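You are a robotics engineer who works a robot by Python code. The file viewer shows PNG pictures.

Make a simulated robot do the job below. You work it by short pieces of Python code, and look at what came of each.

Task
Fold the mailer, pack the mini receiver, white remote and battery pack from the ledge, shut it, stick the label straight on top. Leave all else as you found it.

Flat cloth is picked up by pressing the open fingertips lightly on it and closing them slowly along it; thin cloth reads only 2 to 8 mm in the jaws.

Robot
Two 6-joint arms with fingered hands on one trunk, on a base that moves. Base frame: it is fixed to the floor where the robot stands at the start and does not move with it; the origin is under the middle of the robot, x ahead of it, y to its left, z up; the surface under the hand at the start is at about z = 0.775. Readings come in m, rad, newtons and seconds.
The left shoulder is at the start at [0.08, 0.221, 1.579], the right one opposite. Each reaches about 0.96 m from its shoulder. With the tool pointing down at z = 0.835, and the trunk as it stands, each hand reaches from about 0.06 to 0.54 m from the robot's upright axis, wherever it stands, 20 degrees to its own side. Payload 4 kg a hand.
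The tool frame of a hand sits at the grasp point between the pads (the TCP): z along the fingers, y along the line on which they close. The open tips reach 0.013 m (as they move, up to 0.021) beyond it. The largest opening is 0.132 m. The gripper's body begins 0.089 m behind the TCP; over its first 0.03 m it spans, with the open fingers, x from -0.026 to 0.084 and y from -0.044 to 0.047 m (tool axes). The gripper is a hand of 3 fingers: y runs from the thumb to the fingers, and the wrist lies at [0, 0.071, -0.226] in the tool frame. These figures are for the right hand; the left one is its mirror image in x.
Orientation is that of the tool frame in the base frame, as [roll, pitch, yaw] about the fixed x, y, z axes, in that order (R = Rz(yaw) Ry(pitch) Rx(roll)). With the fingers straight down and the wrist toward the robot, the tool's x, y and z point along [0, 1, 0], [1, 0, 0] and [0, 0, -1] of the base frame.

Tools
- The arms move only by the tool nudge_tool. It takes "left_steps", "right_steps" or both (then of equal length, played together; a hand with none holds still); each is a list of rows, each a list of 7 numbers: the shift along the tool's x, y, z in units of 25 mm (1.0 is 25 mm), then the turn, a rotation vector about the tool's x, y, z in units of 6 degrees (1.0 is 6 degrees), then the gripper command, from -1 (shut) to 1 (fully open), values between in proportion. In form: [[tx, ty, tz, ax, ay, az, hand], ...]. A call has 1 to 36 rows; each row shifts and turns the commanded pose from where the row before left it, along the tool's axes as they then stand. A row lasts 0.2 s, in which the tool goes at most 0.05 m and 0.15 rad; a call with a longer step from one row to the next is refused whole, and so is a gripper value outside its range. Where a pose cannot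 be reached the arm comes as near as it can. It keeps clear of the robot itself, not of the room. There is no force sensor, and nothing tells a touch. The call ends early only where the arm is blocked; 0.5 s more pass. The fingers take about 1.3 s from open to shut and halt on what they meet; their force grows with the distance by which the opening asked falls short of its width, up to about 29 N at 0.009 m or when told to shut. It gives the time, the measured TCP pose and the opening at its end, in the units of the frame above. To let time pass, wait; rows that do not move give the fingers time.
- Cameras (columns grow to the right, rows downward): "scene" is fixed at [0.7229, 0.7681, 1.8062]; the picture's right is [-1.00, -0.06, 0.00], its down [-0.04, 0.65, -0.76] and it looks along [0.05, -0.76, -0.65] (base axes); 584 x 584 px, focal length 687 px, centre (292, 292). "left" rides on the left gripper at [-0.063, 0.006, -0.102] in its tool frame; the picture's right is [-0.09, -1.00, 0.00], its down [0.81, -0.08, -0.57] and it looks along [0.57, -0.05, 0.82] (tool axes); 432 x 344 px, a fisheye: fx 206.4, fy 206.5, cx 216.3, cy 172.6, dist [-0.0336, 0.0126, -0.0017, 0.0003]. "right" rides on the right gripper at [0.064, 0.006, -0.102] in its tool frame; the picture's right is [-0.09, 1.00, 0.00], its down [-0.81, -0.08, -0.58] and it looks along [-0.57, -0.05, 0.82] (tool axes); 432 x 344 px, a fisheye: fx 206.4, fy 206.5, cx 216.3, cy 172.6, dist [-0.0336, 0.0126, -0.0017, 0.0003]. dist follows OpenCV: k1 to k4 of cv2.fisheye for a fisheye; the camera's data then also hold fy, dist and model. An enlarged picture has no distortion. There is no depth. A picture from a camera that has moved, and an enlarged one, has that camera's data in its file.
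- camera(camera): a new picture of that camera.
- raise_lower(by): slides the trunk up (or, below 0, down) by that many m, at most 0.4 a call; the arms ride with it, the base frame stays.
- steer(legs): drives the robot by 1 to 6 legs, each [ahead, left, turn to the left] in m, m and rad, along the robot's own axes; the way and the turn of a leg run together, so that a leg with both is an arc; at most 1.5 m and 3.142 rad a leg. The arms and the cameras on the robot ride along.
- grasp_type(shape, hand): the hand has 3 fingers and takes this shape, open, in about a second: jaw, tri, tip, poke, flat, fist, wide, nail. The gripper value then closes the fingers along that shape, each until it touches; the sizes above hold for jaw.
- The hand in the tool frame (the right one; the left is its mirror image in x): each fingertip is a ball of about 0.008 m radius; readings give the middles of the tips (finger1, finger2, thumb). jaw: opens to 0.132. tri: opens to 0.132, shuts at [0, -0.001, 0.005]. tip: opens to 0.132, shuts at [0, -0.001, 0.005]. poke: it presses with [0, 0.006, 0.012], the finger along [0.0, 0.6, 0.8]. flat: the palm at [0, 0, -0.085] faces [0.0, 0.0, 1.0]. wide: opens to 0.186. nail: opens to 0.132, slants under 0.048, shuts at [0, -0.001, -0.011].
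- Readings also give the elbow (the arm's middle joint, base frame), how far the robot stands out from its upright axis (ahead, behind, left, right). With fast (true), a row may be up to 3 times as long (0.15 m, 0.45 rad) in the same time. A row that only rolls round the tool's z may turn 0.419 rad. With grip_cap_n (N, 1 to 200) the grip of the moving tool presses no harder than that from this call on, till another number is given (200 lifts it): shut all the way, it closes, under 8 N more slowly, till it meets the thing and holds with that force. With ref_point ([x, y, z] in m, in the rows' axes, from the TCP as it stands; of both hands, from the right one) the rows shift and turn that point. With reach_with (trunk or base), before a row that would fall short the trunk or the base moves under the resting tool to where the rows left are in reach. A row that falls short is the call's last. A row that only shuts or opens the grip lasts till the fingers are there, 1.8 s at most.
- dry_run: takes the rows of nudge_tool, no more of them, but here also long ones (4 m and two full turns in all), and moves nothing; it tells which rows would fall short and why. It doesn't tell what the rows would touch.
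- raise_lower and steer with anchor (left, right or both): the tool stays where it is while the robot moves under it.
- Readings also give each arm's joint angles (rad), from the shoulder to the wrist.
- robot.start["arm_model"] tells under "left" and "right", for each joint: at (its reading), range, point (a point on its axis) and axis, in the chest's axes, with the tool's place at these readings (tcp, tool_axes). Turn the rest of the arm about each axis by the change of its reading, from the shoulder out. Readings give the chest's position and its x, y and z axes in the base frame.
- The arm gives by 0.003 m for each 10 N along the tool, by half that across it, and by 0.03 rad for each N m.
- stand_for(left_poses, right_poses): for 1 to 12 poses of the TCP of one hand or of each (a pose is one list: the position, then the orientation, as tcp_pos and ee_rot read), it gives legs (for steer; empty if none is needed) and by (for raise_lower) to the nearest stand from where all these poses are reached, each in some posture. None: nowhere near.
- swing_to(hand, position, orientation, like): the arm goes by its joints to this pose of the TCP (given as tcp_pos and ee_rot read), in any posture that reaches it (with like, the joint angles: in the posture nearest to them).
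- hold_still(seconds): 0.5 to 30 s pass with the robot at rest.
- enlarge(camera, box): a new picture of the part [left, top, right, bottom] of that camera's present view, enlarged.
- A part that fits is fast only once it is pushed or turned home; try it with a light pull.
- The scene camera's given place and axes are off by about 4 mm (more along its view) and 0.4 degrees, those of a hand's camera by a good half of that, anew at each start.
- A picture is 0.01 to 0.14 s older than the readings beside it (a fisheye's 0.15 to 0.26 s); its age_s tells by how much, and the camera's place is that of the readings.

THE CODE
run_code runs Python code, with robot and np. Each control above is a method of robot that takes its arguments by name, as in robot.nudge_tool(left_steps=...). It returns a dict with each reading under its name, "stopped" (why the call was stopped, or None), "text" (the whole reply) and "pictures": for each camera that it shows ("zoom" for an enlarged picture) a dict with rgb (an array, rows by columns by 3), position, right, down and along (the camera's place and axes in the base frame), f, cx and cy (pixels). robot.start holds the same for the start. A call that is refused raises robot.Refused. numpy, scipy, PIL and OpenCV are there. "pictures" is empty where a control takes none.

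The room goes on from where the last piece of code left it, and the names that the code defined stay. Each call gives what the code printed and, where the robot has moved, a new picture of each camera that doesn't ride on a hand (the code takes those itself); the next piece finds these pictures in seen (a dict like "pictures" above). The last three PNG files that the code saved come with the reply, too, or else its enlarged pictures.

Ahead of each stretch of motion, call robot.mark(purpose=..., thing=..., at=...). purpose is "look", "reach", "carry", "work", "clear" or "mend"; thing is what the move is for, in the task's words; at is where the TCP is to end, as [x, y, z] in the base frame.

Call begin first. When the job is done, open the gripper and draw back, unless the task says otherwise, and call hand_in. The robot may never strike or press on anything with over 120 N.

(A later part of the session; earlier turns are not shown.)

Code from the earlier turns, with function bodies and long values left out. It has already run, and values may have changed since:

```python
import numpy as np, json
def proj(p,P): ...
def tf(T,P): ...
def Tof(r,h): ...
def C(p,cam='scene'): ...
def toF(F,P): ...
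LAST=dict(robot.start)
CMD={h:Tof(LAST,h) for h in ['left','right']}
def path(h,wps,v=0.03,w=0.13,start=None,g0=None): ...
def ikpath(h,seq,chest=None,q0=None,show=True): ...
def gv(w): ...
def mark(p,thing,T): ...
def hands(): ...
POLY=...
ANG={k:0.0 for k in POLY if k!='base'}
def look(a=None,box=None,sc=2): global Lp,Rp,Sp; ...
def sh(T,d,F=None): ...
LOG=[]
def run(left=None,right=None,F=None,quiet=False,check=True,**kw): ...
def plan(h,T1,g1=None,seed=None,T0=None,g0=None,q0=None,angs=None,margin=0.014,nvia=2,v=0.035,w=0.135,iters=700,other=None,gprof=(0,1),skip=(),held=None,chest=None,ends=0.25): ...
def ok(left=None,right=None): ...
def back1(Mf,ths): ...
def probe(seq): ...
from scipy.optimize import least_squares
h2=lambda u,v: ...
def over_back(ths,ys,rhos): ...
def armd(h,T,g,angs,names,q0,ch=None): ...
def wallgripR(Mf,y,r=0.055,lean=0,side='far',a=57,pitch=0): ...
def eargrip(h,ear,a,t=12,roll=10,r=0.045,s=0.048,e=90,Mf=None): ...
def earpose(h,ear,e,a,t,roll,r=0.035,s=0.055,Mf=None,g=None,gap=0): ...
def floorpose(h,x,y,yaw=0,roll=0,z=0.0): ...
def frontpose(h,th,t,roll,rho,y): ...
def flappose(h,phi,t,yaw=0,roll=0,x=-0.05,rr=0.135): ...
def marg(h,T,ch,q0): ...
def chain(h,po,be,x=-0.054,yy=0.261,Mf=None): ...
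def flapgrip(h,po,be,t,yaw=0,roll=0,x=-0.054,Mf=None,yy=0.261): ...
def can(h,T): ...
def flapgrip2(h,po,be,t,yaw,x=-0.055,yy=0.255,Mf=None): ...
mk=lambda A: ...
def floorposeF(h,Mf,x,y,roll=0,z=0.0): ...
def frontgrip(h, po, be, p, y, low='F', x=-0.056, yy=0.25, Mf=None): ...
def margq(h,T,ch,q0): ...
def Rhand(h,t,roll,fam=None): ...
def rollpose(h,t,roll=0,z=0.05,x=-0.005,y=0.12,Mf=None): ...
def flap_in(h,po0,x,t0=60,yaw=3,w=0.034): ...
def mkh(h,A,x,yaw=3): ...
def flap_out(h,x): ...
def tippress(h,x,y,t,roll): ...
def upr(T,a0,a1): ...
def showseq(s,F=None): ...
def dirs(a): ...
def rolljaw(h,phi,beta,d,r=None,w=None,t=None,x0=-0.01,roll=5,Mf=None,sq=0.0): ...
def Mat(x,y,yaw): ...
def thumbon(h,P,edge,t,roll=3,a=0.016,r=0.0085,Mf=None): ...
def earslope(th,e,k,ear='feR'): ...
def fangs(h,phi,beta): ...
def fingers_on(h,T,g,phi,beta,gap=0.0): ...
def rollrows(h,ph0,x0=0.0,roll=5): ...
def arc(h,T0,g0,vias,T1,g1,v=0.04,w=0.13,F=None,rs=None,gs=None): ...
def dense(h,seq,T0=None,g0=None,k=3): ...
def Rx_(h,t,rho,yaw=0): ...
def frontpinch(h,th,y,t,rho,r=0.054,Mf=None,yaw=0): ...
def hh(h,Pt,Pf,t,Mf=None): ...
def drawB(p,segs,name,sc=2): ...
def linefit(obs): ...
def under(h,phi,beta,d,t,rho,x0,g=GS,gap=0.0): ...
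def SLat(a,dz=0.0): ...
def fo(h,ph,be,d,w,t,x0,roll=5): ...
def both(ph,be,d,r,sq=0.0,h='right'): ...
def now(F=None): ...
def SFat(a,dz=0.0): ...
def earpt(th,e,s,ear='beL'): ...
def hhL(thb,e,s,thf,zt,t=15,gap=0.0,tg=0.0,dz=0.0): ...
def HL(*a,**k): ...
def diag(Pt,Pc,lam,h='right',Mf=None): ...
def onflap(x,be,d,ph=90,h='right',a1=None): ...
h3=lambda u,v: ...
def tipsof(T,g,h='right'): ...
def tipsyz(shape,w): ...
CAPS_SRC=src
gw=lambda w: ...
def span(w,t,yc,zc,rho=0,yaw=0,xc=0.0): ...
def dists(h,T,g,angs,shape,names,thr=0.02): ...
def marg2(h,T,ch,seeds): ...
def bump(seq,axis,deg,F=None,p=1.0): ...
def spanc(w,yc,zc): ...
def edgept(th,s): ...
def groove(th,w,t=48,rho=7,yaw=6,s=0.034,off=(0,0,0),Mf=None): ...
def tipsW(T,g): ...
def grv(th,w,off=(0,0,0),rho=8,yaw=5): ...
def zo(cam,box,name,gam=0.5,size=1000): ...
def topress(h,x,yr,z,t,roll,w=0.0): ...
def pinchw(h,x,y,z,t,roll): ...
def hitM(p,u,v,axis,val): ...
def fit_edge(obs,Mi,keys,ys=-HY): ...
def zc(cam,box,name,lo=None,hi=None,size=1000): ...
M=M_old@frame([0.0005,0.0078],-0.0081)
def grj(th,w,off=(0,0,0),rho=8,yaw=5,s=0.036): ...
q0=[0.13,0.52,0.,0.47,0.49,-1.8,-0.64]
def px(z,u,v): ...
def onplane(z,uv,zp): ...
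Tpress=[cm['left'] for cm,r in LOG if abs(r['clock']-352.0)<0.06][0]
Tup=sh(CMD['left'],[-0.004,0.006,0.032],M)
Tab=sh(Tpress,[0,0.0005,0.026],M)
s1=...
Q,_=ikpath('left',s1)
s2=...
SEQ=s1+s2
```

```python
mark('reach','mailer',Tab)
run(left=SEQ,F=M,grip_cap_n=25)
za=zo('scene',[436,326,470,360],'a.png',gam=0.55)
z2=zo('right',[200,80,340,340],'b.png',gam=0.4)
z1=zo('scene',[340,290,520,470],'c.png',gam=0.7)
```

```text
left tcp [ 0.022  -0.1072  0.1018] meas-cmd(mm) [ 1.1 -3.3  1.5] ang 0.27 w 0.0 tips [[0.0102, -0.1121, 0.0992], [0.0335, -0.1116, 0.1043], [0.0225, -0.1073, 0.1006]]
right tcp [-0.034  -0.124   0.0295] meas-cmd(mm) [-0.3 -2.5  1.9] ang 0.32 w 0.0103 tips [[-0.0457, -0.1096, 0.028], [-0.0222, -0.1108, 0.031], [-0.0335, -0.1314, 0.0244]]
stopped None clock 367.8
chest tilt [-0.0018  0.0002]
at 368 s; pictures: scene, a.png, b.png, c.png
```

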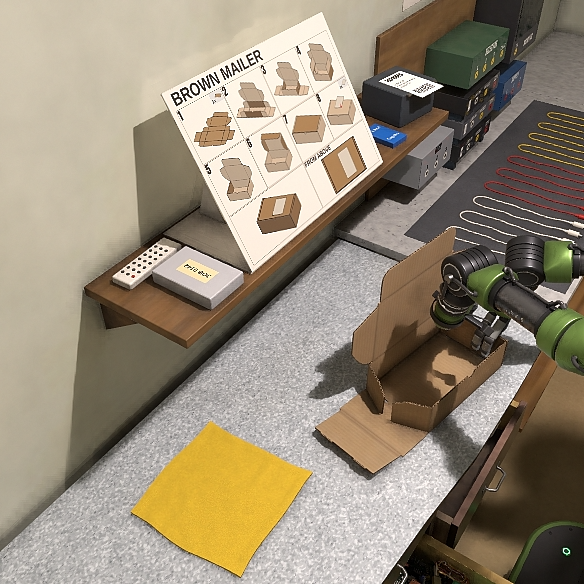

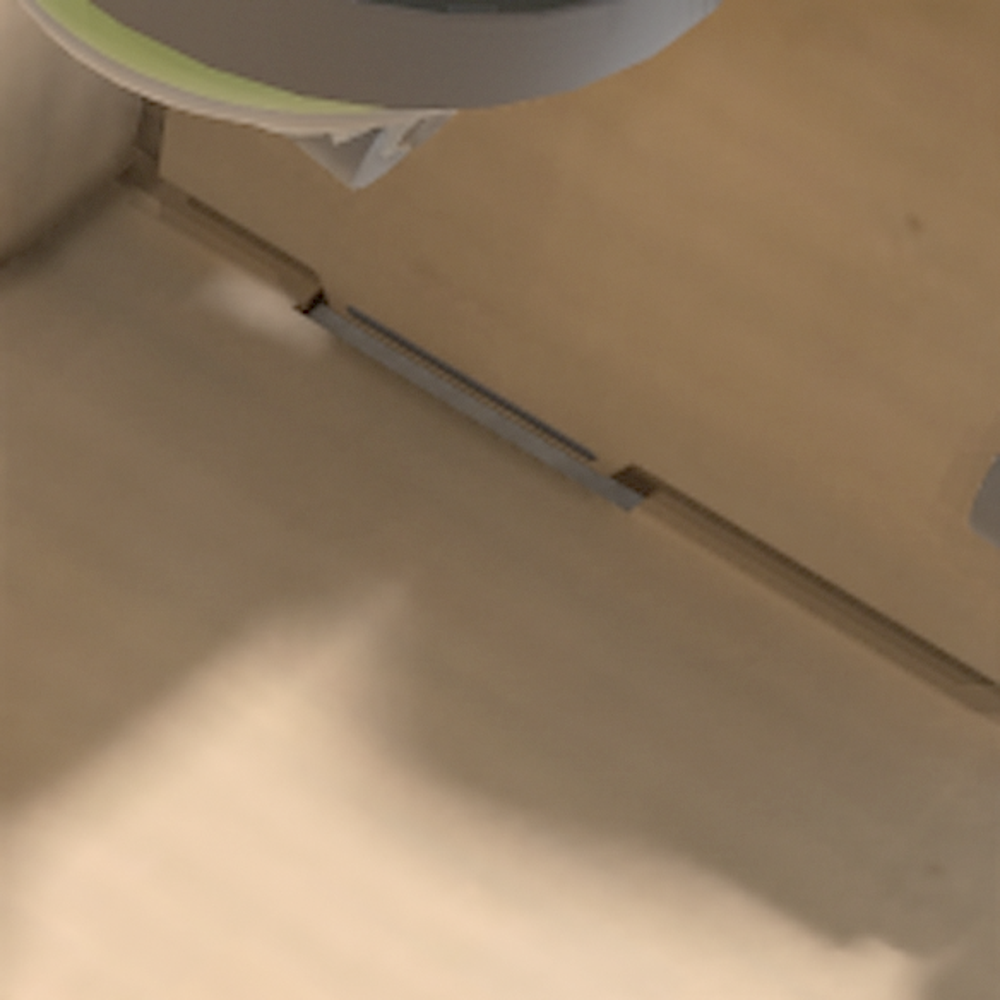

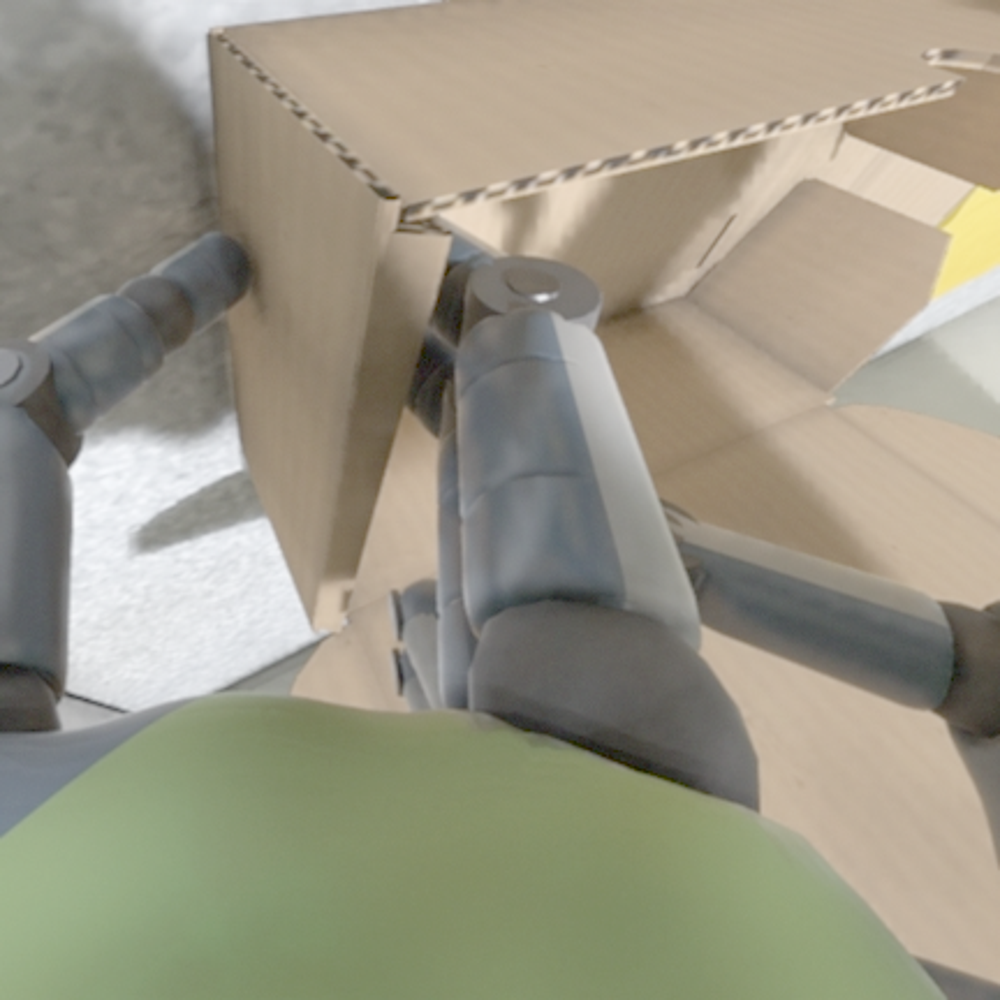

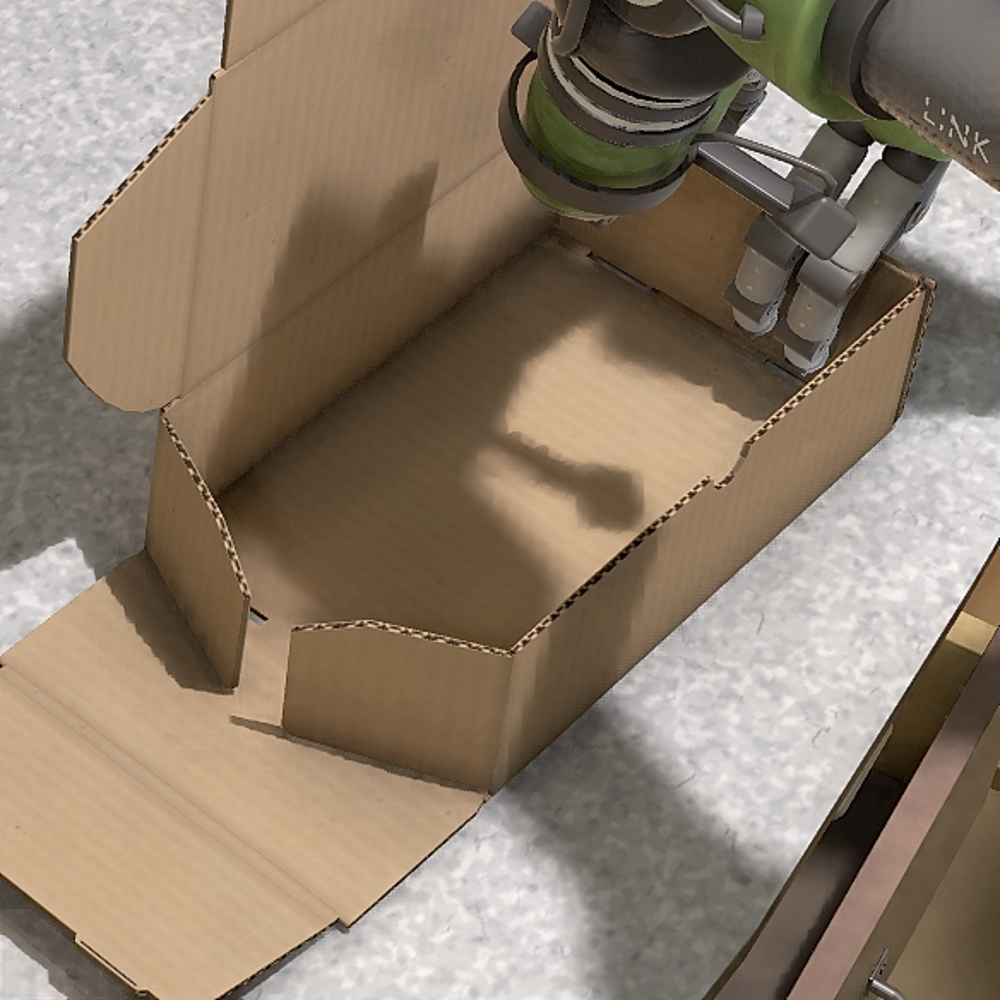

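```python
T1=sh(Tpress,[0,-0.0042,0.015],M);T2=sh(Tpress,[0,-0.0025,-0.001],M)
mark('work','mailer',T2)
run(left=path('left',[(T1,-1,0.007),(T2,-1,0.005)]),F=M)
za=zo('scene',[436,326,470,360],'a.png',gam=0.55)
z2=zo('right',[200,80,340,340],'b.png',gam=0.4)
z1=zo('scene',[340,290,520,470],'c.png',gam=0.7)
```

```text
left tcp [ 0.0235 -0.1106  0.086 ] meas-cmd(mm) [ 2.6 -3.7 12.7] ang 0.76 w 0.0 tips [[0.0108, -0.1207, 0.0859], [0.035, -0.115, 0.0886], [0.0232, -0.1141, 0.0896]]
right tcp [-0.0356 -0.1243  0.0304] meas-cmd(mm) [-1.8 -2.7  2.8] ang 0.34 w 0.0102 tips [[-0.0472, -0.1098, 0.0289], [-0.0237, -0.111, 0.0319], [-0.0339, -0.1337, 0.0243]]
stopped None clock 369.4
chest tilt [ 0.0006 -0.0001]
at 370 s; pictures: scene, a.png, b.png, c.png
```

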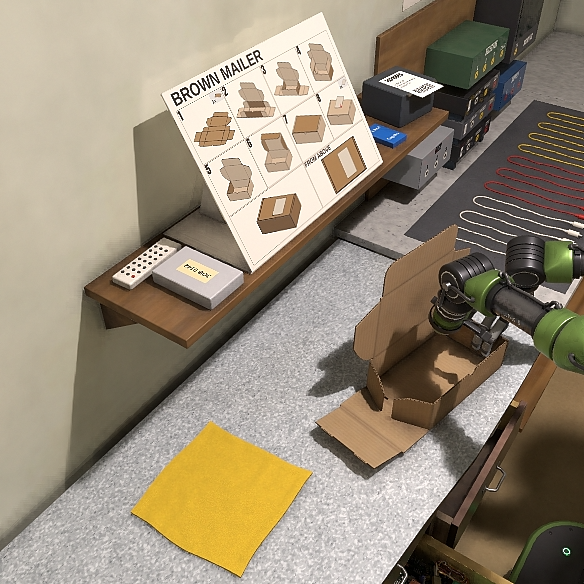

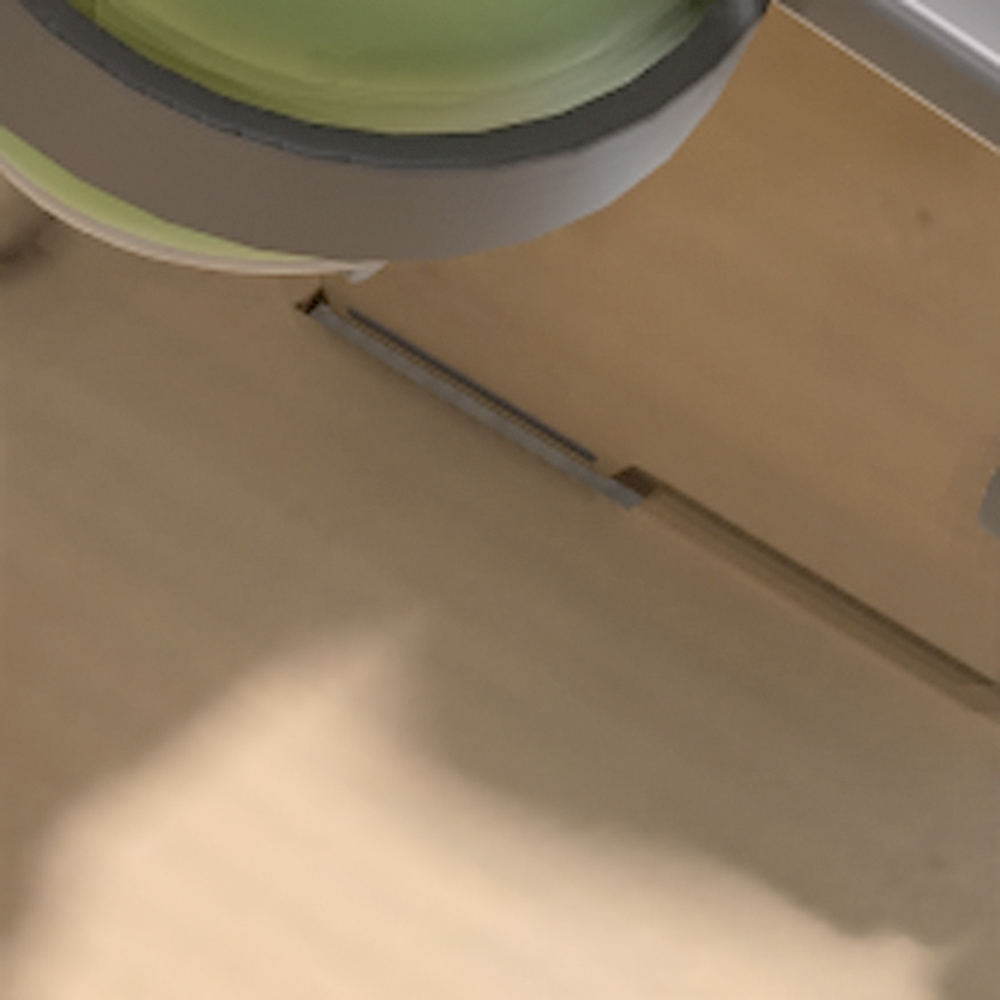

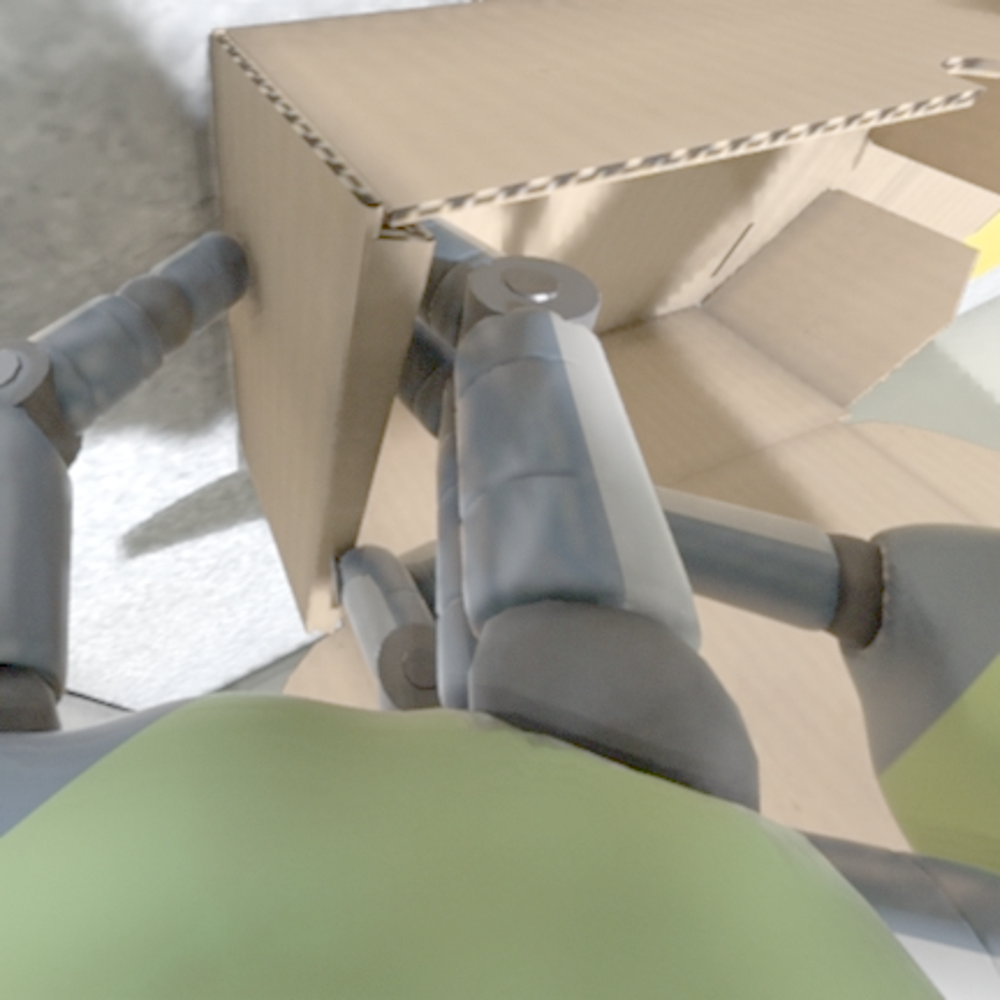

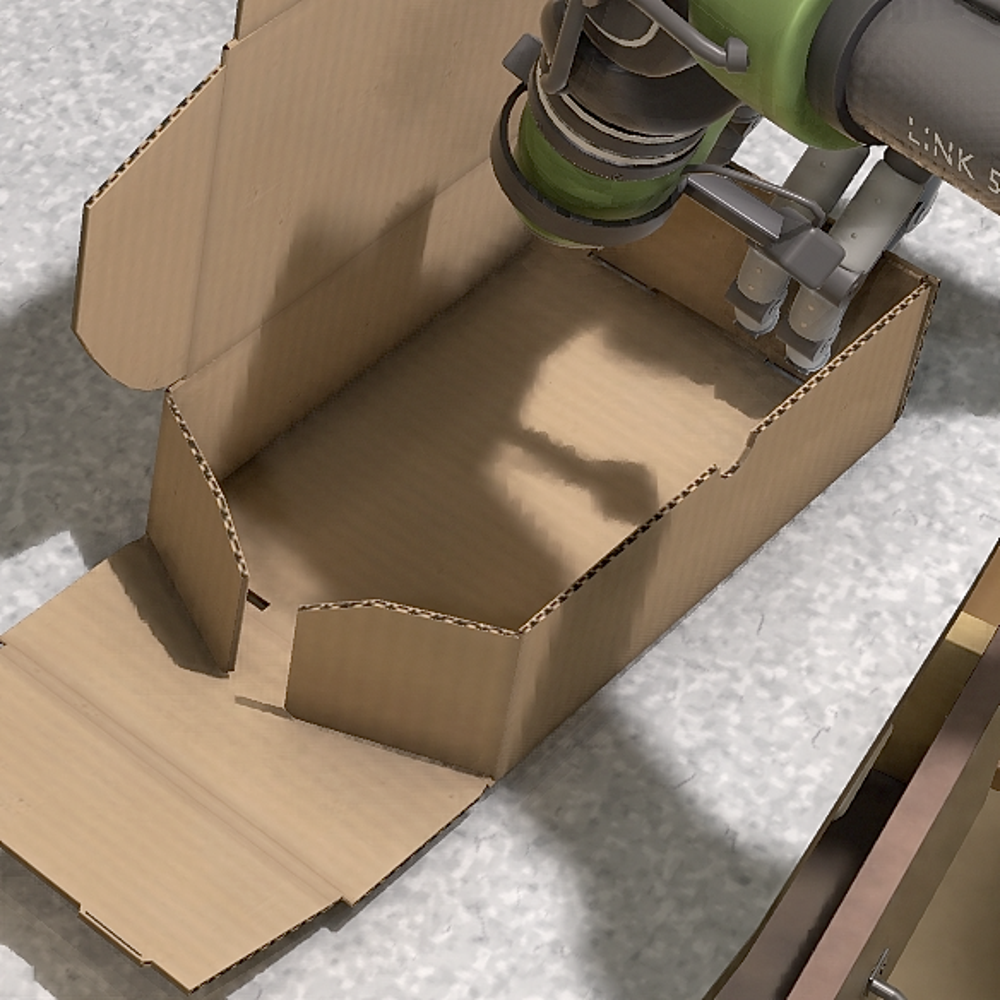

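```python
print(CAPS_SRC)
P=tf(Tof(LAST,'left'),LAST['left_fingertips'])
Lp,Rp=hands();Lp=C(Lp,'left');Rp=C(Rp,'right')
uv=proj(Rp,P[0]);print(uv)
z2=zo('right',[int(uv[0])-24,int(uv[1])-20,int(uv[0])+20,int(uv[1])+24],'a.png',gam=0.45)
uv=proj(Lp,P[0]);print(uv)
z3=zo('left',[int(uv[0])-30,int(uv[1])-25,int(uv[0])+40,int(uv[1])+45],'b.png',gam=0.4)
```

```text
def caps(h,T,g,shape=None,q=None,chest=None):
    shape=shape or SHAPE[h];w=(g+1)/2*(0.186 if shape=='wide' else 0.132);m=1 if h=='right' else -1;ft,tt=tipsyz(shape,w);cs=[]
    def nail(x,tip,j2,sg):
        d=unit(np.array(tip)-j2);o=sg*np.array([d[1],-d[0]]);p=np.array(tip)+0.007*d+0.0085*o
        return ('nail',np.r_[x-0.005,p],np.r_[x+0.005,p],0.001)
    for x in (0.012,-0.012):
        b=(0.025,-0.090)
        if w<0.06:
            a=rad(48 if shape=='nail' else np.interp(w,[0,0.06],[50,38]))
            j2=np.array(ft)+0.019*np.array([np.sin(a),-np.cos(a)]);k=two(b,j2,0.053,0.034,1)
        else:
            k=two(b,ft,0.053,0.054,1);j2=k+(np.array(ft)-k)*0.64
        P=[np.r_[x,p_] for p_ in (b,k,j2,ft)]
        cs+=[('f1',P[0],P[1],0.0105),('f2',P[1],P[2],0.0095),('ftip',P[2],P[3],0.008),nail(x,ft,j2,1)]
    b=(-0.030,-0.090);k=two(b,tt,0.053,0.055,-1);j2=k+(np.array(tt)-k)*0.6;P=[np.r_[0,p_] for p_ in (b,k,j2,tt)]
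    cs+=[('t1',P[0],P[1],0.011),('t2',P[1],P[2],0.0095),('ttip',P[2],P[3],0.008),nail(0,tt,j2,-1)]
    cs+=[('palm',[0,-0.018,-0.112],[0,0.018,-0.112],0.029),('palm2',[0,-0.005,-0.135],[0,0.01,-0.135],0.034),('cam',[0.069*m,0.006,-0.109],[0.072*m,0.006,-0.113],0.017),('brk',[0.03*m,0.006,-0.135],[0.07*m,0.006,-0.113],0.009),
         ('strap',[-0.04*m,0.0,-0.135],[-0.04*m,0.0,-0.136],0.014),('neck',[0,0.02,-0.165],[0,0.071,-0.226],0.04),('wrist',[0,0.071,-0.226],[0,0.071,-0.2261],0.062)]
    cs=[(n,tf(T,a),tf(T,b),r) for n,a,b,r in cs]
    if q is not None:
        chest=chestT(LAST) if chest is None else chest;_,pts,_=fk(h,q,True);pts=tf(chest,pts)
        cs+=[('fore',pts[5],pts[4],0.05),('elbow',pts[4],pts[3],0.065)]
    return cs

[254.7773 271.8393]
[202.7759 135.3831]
at 370 s; pictures: a.png, b.png
```

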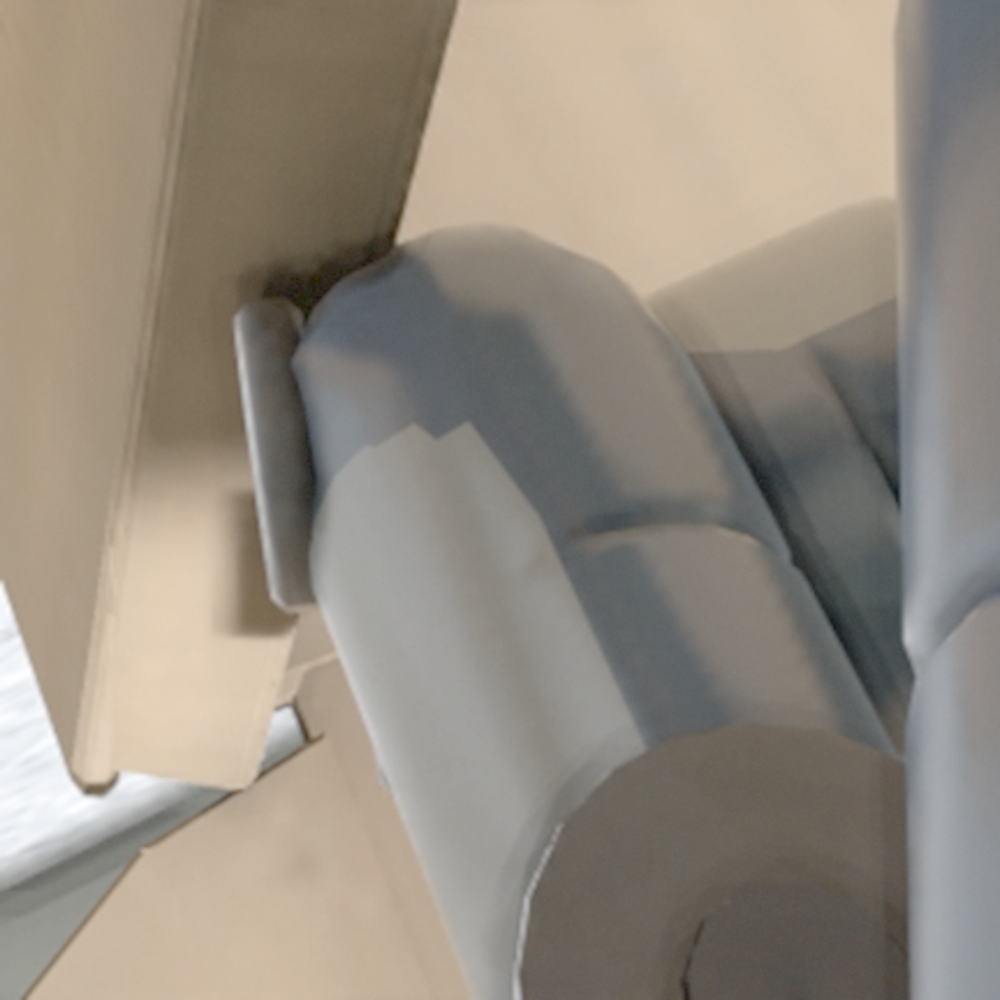

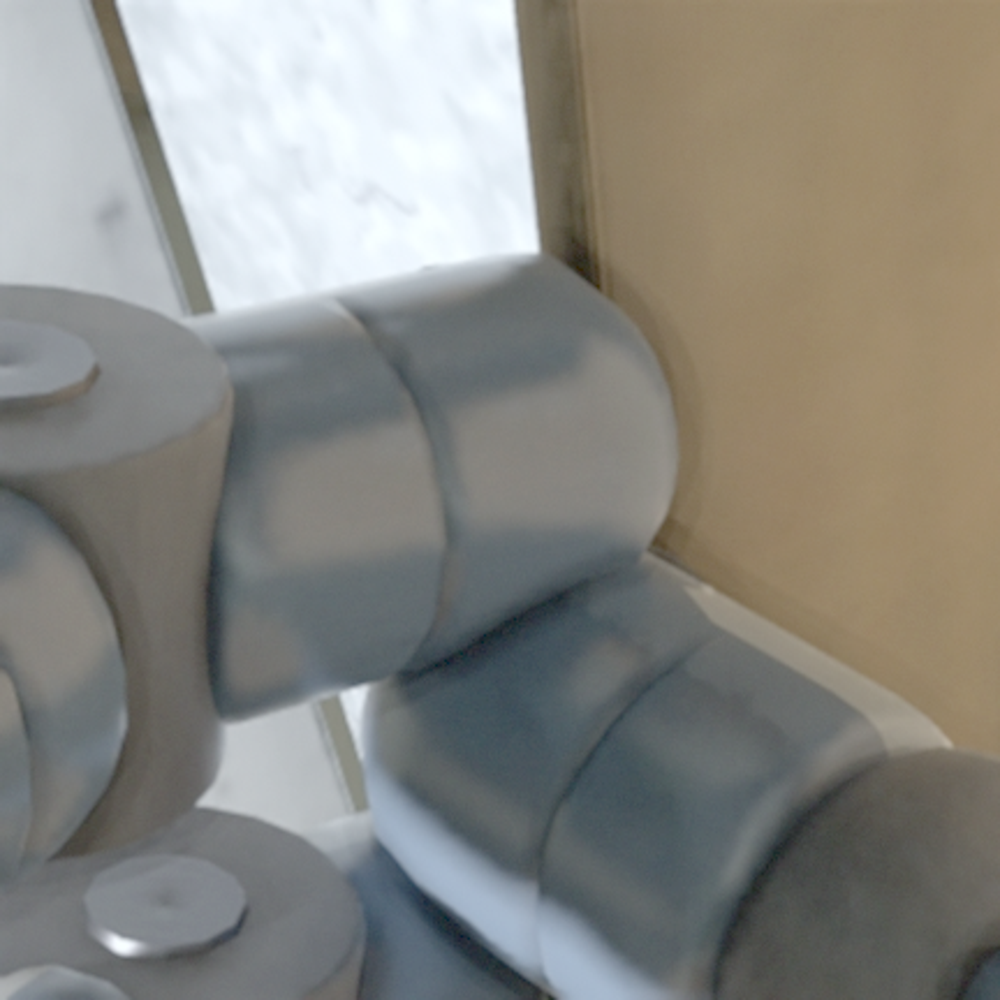

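```python
mark('work','mailer',CMD['right'])
TL=sh(CMD['left'],[0,0.002,0.008],M)
sL=[(CMD['left'],-1)]*2+path('left',[(TL,-1,0.0027)])
run(left=sL,right=[(CMD['right'],gv(0.0155))],F=M)
za=zo('scene',[436,326,470,360],'a.png',gam=0.55)
z2=zo('right',[200,80,340,340],'b.png',gam=0.4)
```

```text
left tcp [ 0.0236 -0.1076  0.0872] meas-cmd(mm) [ 2.7 -2.8  5.9] ang 0.54 w 0.0 tips [[0.0116, -0.1175, 0.0869], [0.0351, -0.112, 0.0897], [0.0233, -0.1112, 0.0908]]
right tcp [-0.034  -0.1237  0.0286] meas-cmd(mm) [-0.2 -2.1  1. ] ang 0.21 w 0.0163 tips [[-0.0467, -0.1076, 0.0281], [-0.0219, -0.1078, 0.0306], [-0.0327, -0.1345, 0.0218]]
stopped None clock 371.6
chest tilt [-0.0006  0.0001]
at 372 s; pictures: scene, a.png, b.png
```

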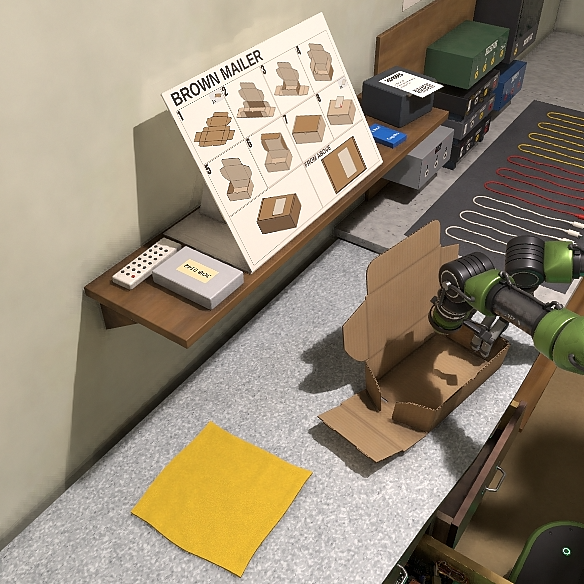

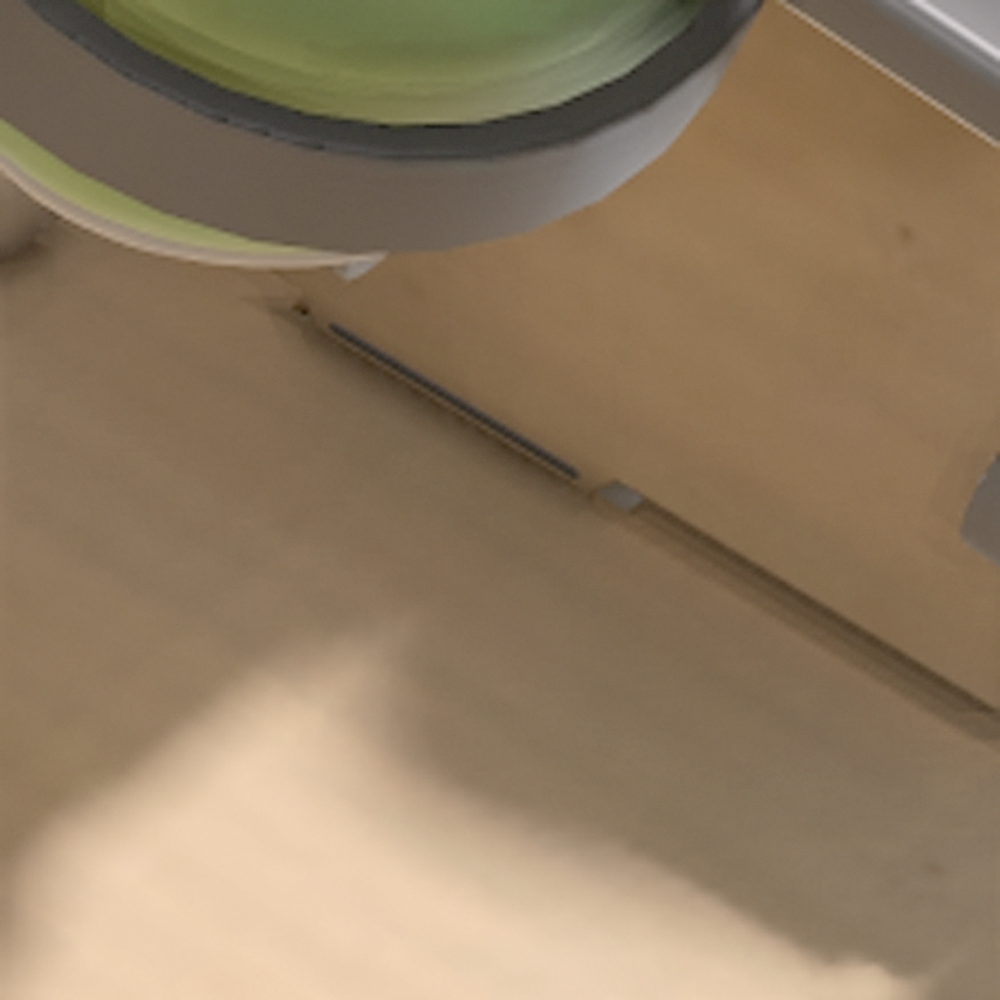

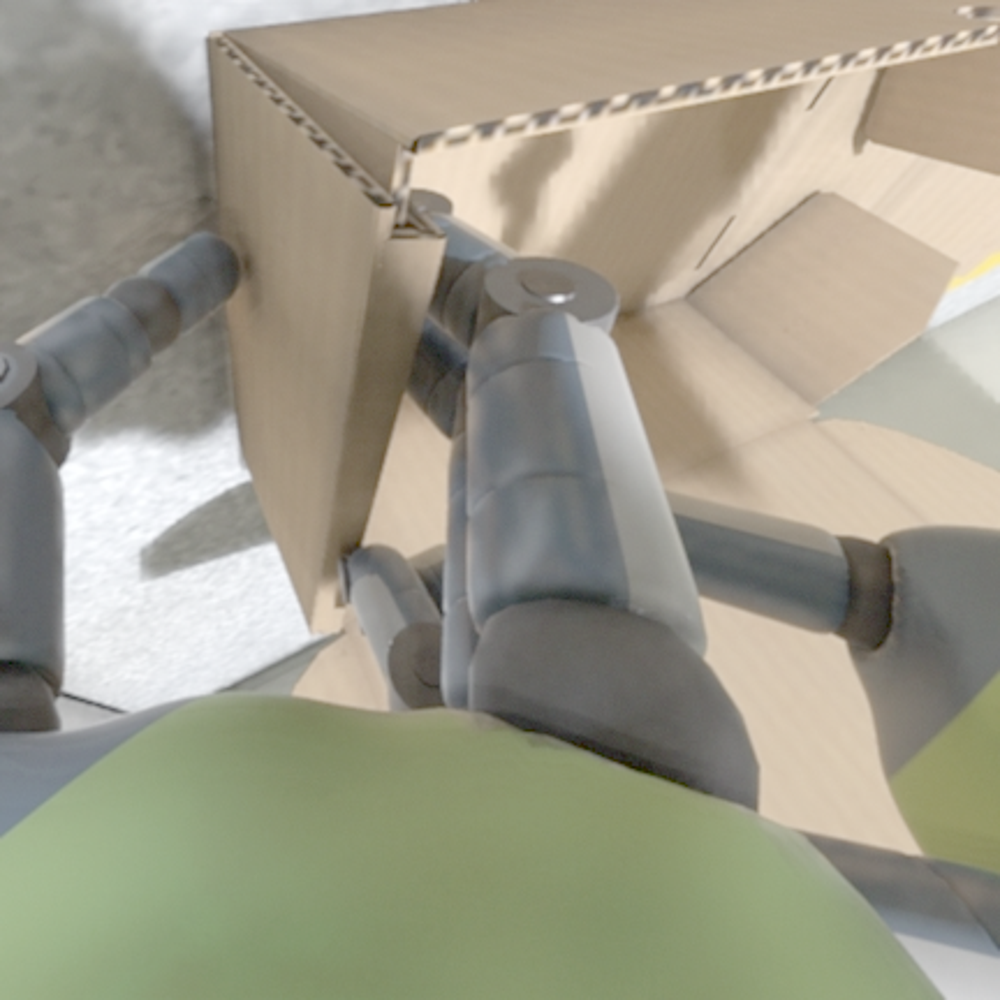

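```python
z2=zo('right',[244,118,284,158],'a.png',gam=0.35)
print(toF(M,np.array(z2['position'])),z2['rgb'].shape)
z1=zo('scene',[316,392,412,488],'b.png',gam=0.9,size=1168)
```

```text
[-0.1092 -0.1531  0.1177] (432, 432, 3)
at 372 s; pictures: a.png, b.png
```

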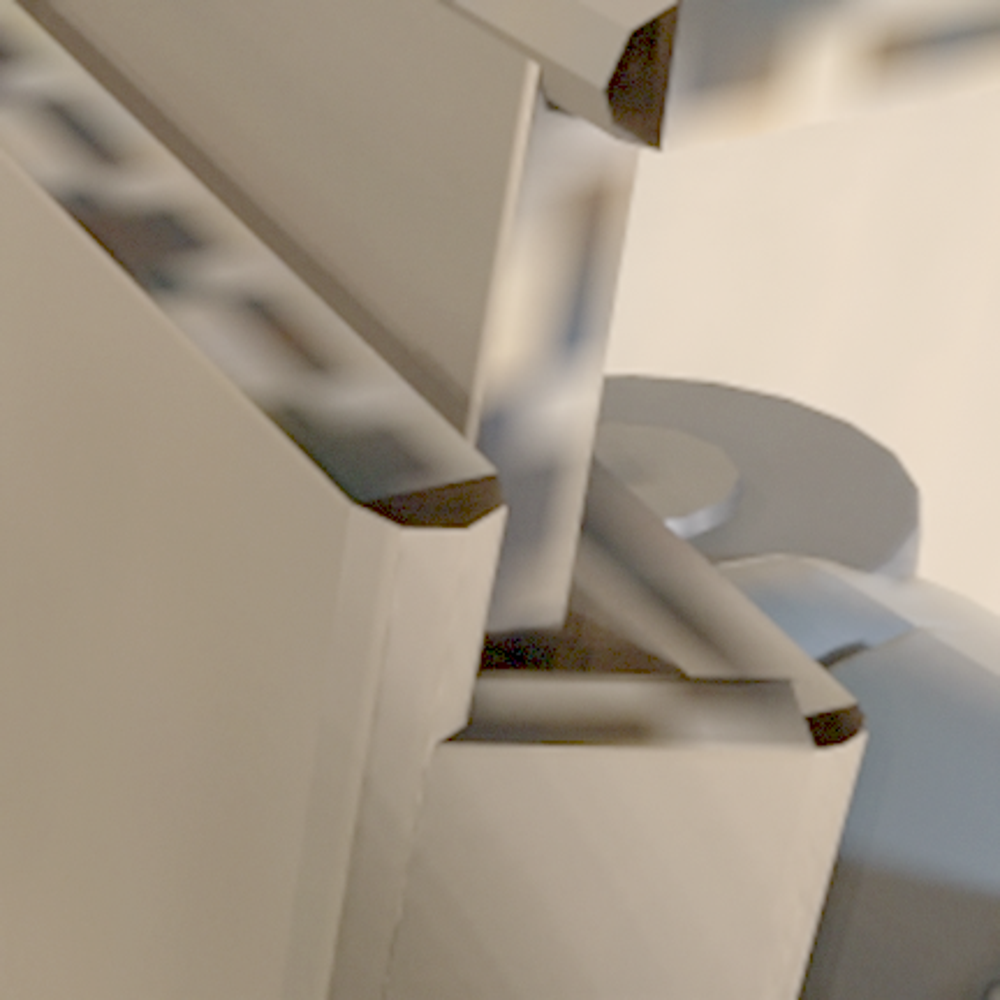

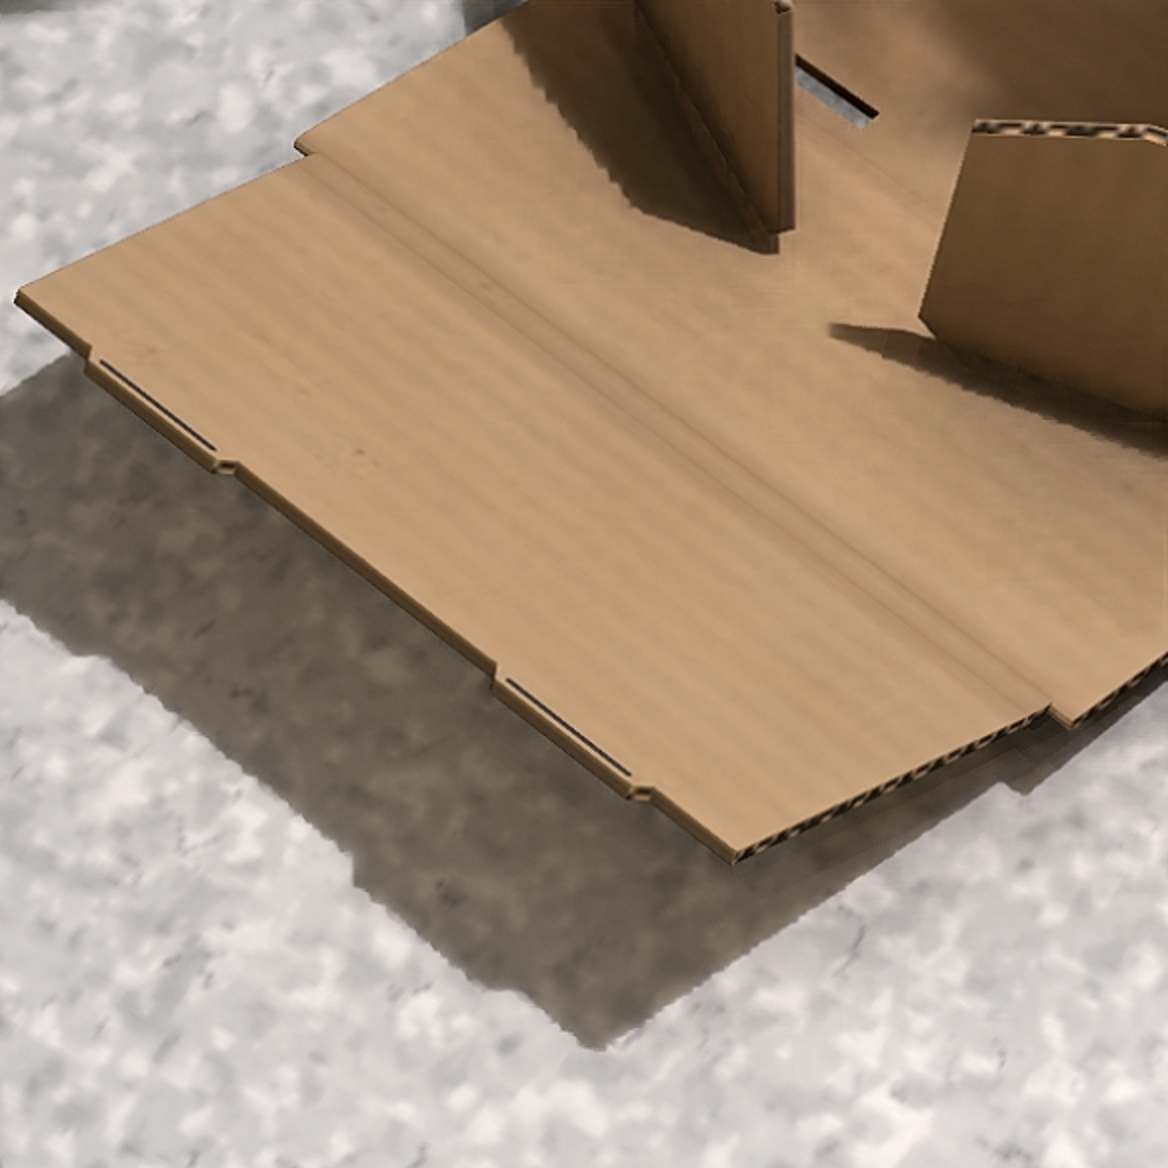

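```python
def onx(z,uv,xp):
    def f(x): return proj(z,tf(M,[xp,x[0],x[1]]))-px(z,*uv)
    return least_squares(f,[-0.12,0.075],x_scale=1e-3).x*1000
for xo in (-0.0775,-0.0755):
  print('outer wall plane',xo)
  pts={'ow_out':((357,503),xo),'ow_in':((497,477),xo),'ow_out_low':((0,150),xo),'ow_in_low':((12,0),xo),
     'sp_top0':((440,743),xo+0.003),'sp_top1':((812,746),xo+0.003),'sp_bot0':((480,672),xo+0.003),'sp_bot1':((793,680),xo+0.003),
     'fl_in':((860,707),xo+0.003),'fl_in_low':((597,452),xo+0.003),'fl_out':((690,678),xo+0.003),'fl_out_low':((577,562),xo+0.003)}
  R={k:onx(z2,*v) for k,v in pts.items()}
  for k,v in R.items(): print(' ',k,v.round(2))
  d=R['sp_top1']-R['sp_top0'];print('spine slope',np.degrees(np.arctan2(d[1],d[0])),np.linalg.norm(d))
  d=R['ow_in']-R['ow_out'];print('wall top',np.degrees(np.arctan2(d[1],d[0])),np.linalg.norm(d))
  d=R['ow_out']-R['ow_out_low'];print('wall dir',np.degrees(np.arctan2(d[1],d[0])),np.linalg.norm(d))
```

```text
outer wall plane -0.0775
  ow_out [-126.18   75.83]
  ow_in [-123.87   76.04]
  ow_out_low [-126.38   63.44]
  ow_in_low [-123.71   58.24]
  sp_top0 [-125.74   78.27]
  sp_top1 [-120.61   80.55]
  sp_bot0 [-124.23   76.88]
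  sp_bot1 [-119.9    78.97]
  fl_in [-119.36   79.98]
  fl_in_low [-119.17   72.09]
  fl_out [-121.32   78.3 ]
  fl_out_low [-121.23   74.82]
spine slope 23.922909846120895 5.613358723908225
wall top 5.23772591767684 2.3157057504879544
wall dir 89.04939395623619 12.392585721090128
outer wall plane -0.0755
  ow_out [-124.48   73.19]
  ow_in [-122.03   73.41]
  ow_out_low [-124.7    60.01]
  ow_in_low [-121.86   54.48]
  sp_top0 [-124.16   75.99]
  sp_top1 [-118.73   78.4 ]
  sp_bot0 [-122.56   74.52]
  sp_bot1 [-117.98   76.74]
  fl_in [-117.42   77.8 ]
  fl_in_low [-117.22   69.46]
  fl_out [-119.49   76.03]
  fl_out_low [-119.39   72.34]
spine slope 23.92290984611995 5.9370278955772795
wall top 5.237725917676337 2.461872630596773
wall dir 89.04939395623617 13.174803233376204
at 372 s; pictures: none, as the robot has not moved
```

```python
ANG.update(front=84.5,back=85,outL=12,feL=66,beL=67,lid=-1.9)
Tup=sh(CMD['left'],[-0.004,0.004,0.022],M)
Tpre,gpre=grj(84.5,0.132,(-0.003,0.021,0.022),9,8,0.038)
s1=path('left',[(Tup,-1,0.015)])
Q,_=ikpath('left',s1)
s2=plan('left',Tpre,gpre,seed=q0,T0=Tup,g0=-1,q0=Q[-1],gprof=(0.35,0.85),margin=0.018)
Ta,ga=grj(84.5,0.132,(-0.002,0.018,0.006),9,8.5,0.038);Tb,gb=grj(84.5,0.132,(0,0,0),8.5,9,0.038)
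sA=path('left',[(Ta,ga,0.01),(Tb,gb,0.007)],start=Tpre,g0=gpre)
SEQ=s1+s2+sA
for T,g in SEQ[6:]: print((toF(M,T[:3,3])*1000).round(),round(g,2),list(dists('left',T,g,None,'jaw',list(POLY)).items())[:2])
if ok(left=SEQ):
    mark('mend','mailer',Tb)
    run(left=SEQ,F=M,grip_cap_n=13)
    look(dict(beL=88),[340,290,520,470])
    z2=zo('right',[244,118,284,158],'s.png',gam=0.35)
```

```text
left 2 rows; max err 0.0000 margins [1.4  1.33 0.99 2.84 0.84 1.72] maxstep 0.05 q_end [-0.46  0.18  0.    1.27  0.03 -1.17 -1.28]
plan left len 0.304 viol 0.0000 lim 0.000 mind [7, 9, 14, 21, 31, 42, 53, 54, 53, 52, 51, 49, 45, 46, 45, 39, 27, 20, 18, 18, 18, 18, 19, 17, 14, 13]
[  0.  18. 128.] -1.0 []
[ -1.  49. 137.] -0.66 []
[ -3.  77. 143.] -0.35 []
[ -4. 102. 144.] -0.06 []
[ -6. 122. 140.] 0.21 []
[ -9. 136. 129.] 0.49 [('nail-feL', 17), ('ttip-feL', 19)]
[-13. 142. 116.] 0.74 [('ttip-feL', 18)]
[-17. 144. 102.] 0.98 [('ttip-feL', 19)]
[-21. 144.  92.] 1.0 [('ttip-front', 16), ('ttip-feL', 16)]
[-26. 142.  85.] 1.0 [('ttip-front', 13), ('ttip-feL', 13)]
[-31. 139.  82.] 1.0 [('ftipA-beL', 9), ('ttip-front', 14)]
[-31. 137.  74.] 1.0 [('ftipA-beL', 5), ('ftipB-beL', 11)]
[-30. 136.  66.] 1.0 [('ftipA-beL', 4), ('ftipB-beL', 4)]
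[-30. 129.  64.] 1.0 [('ftipA-beL', -1), ('f2A-beL', 5)]
[-29. 123.  62.] 1.0 [('ftipA-beL', -6), ('f2A-beL', -1)]
[-28. 117.  60.] 1.0 [('f2A-beL', -7), ('ftipA-beL', -7)]
['every row is in reach']
left tcp [-0.0272  0.1149  0.0629] meas-cmd(mm) [ 1.2 -2.1  2.6] ang 0.34 w 0.1316 tips [[0.0465, 0.1141, 0.0794], [0.0463, 0.1311, 0.0616], [-0.0994, 0.0996, 0.0495]]
right tcp [-0.0338 -0.1235  0.0287] meas-cmd(mm) [-0.1 -2.   1.1] ang 0.21 w 0.015 tips [[-0.0459, -0.1065, 0.0279], [-0.0217, -0.1077, 0.0307], [-0.0328, -0.1341, 0.0218]]
stopped None clock 376.5
chest tilt [-0.0019 -0.0002]
at 376 s; pictures: scene, l.png, r.png, s.png
```

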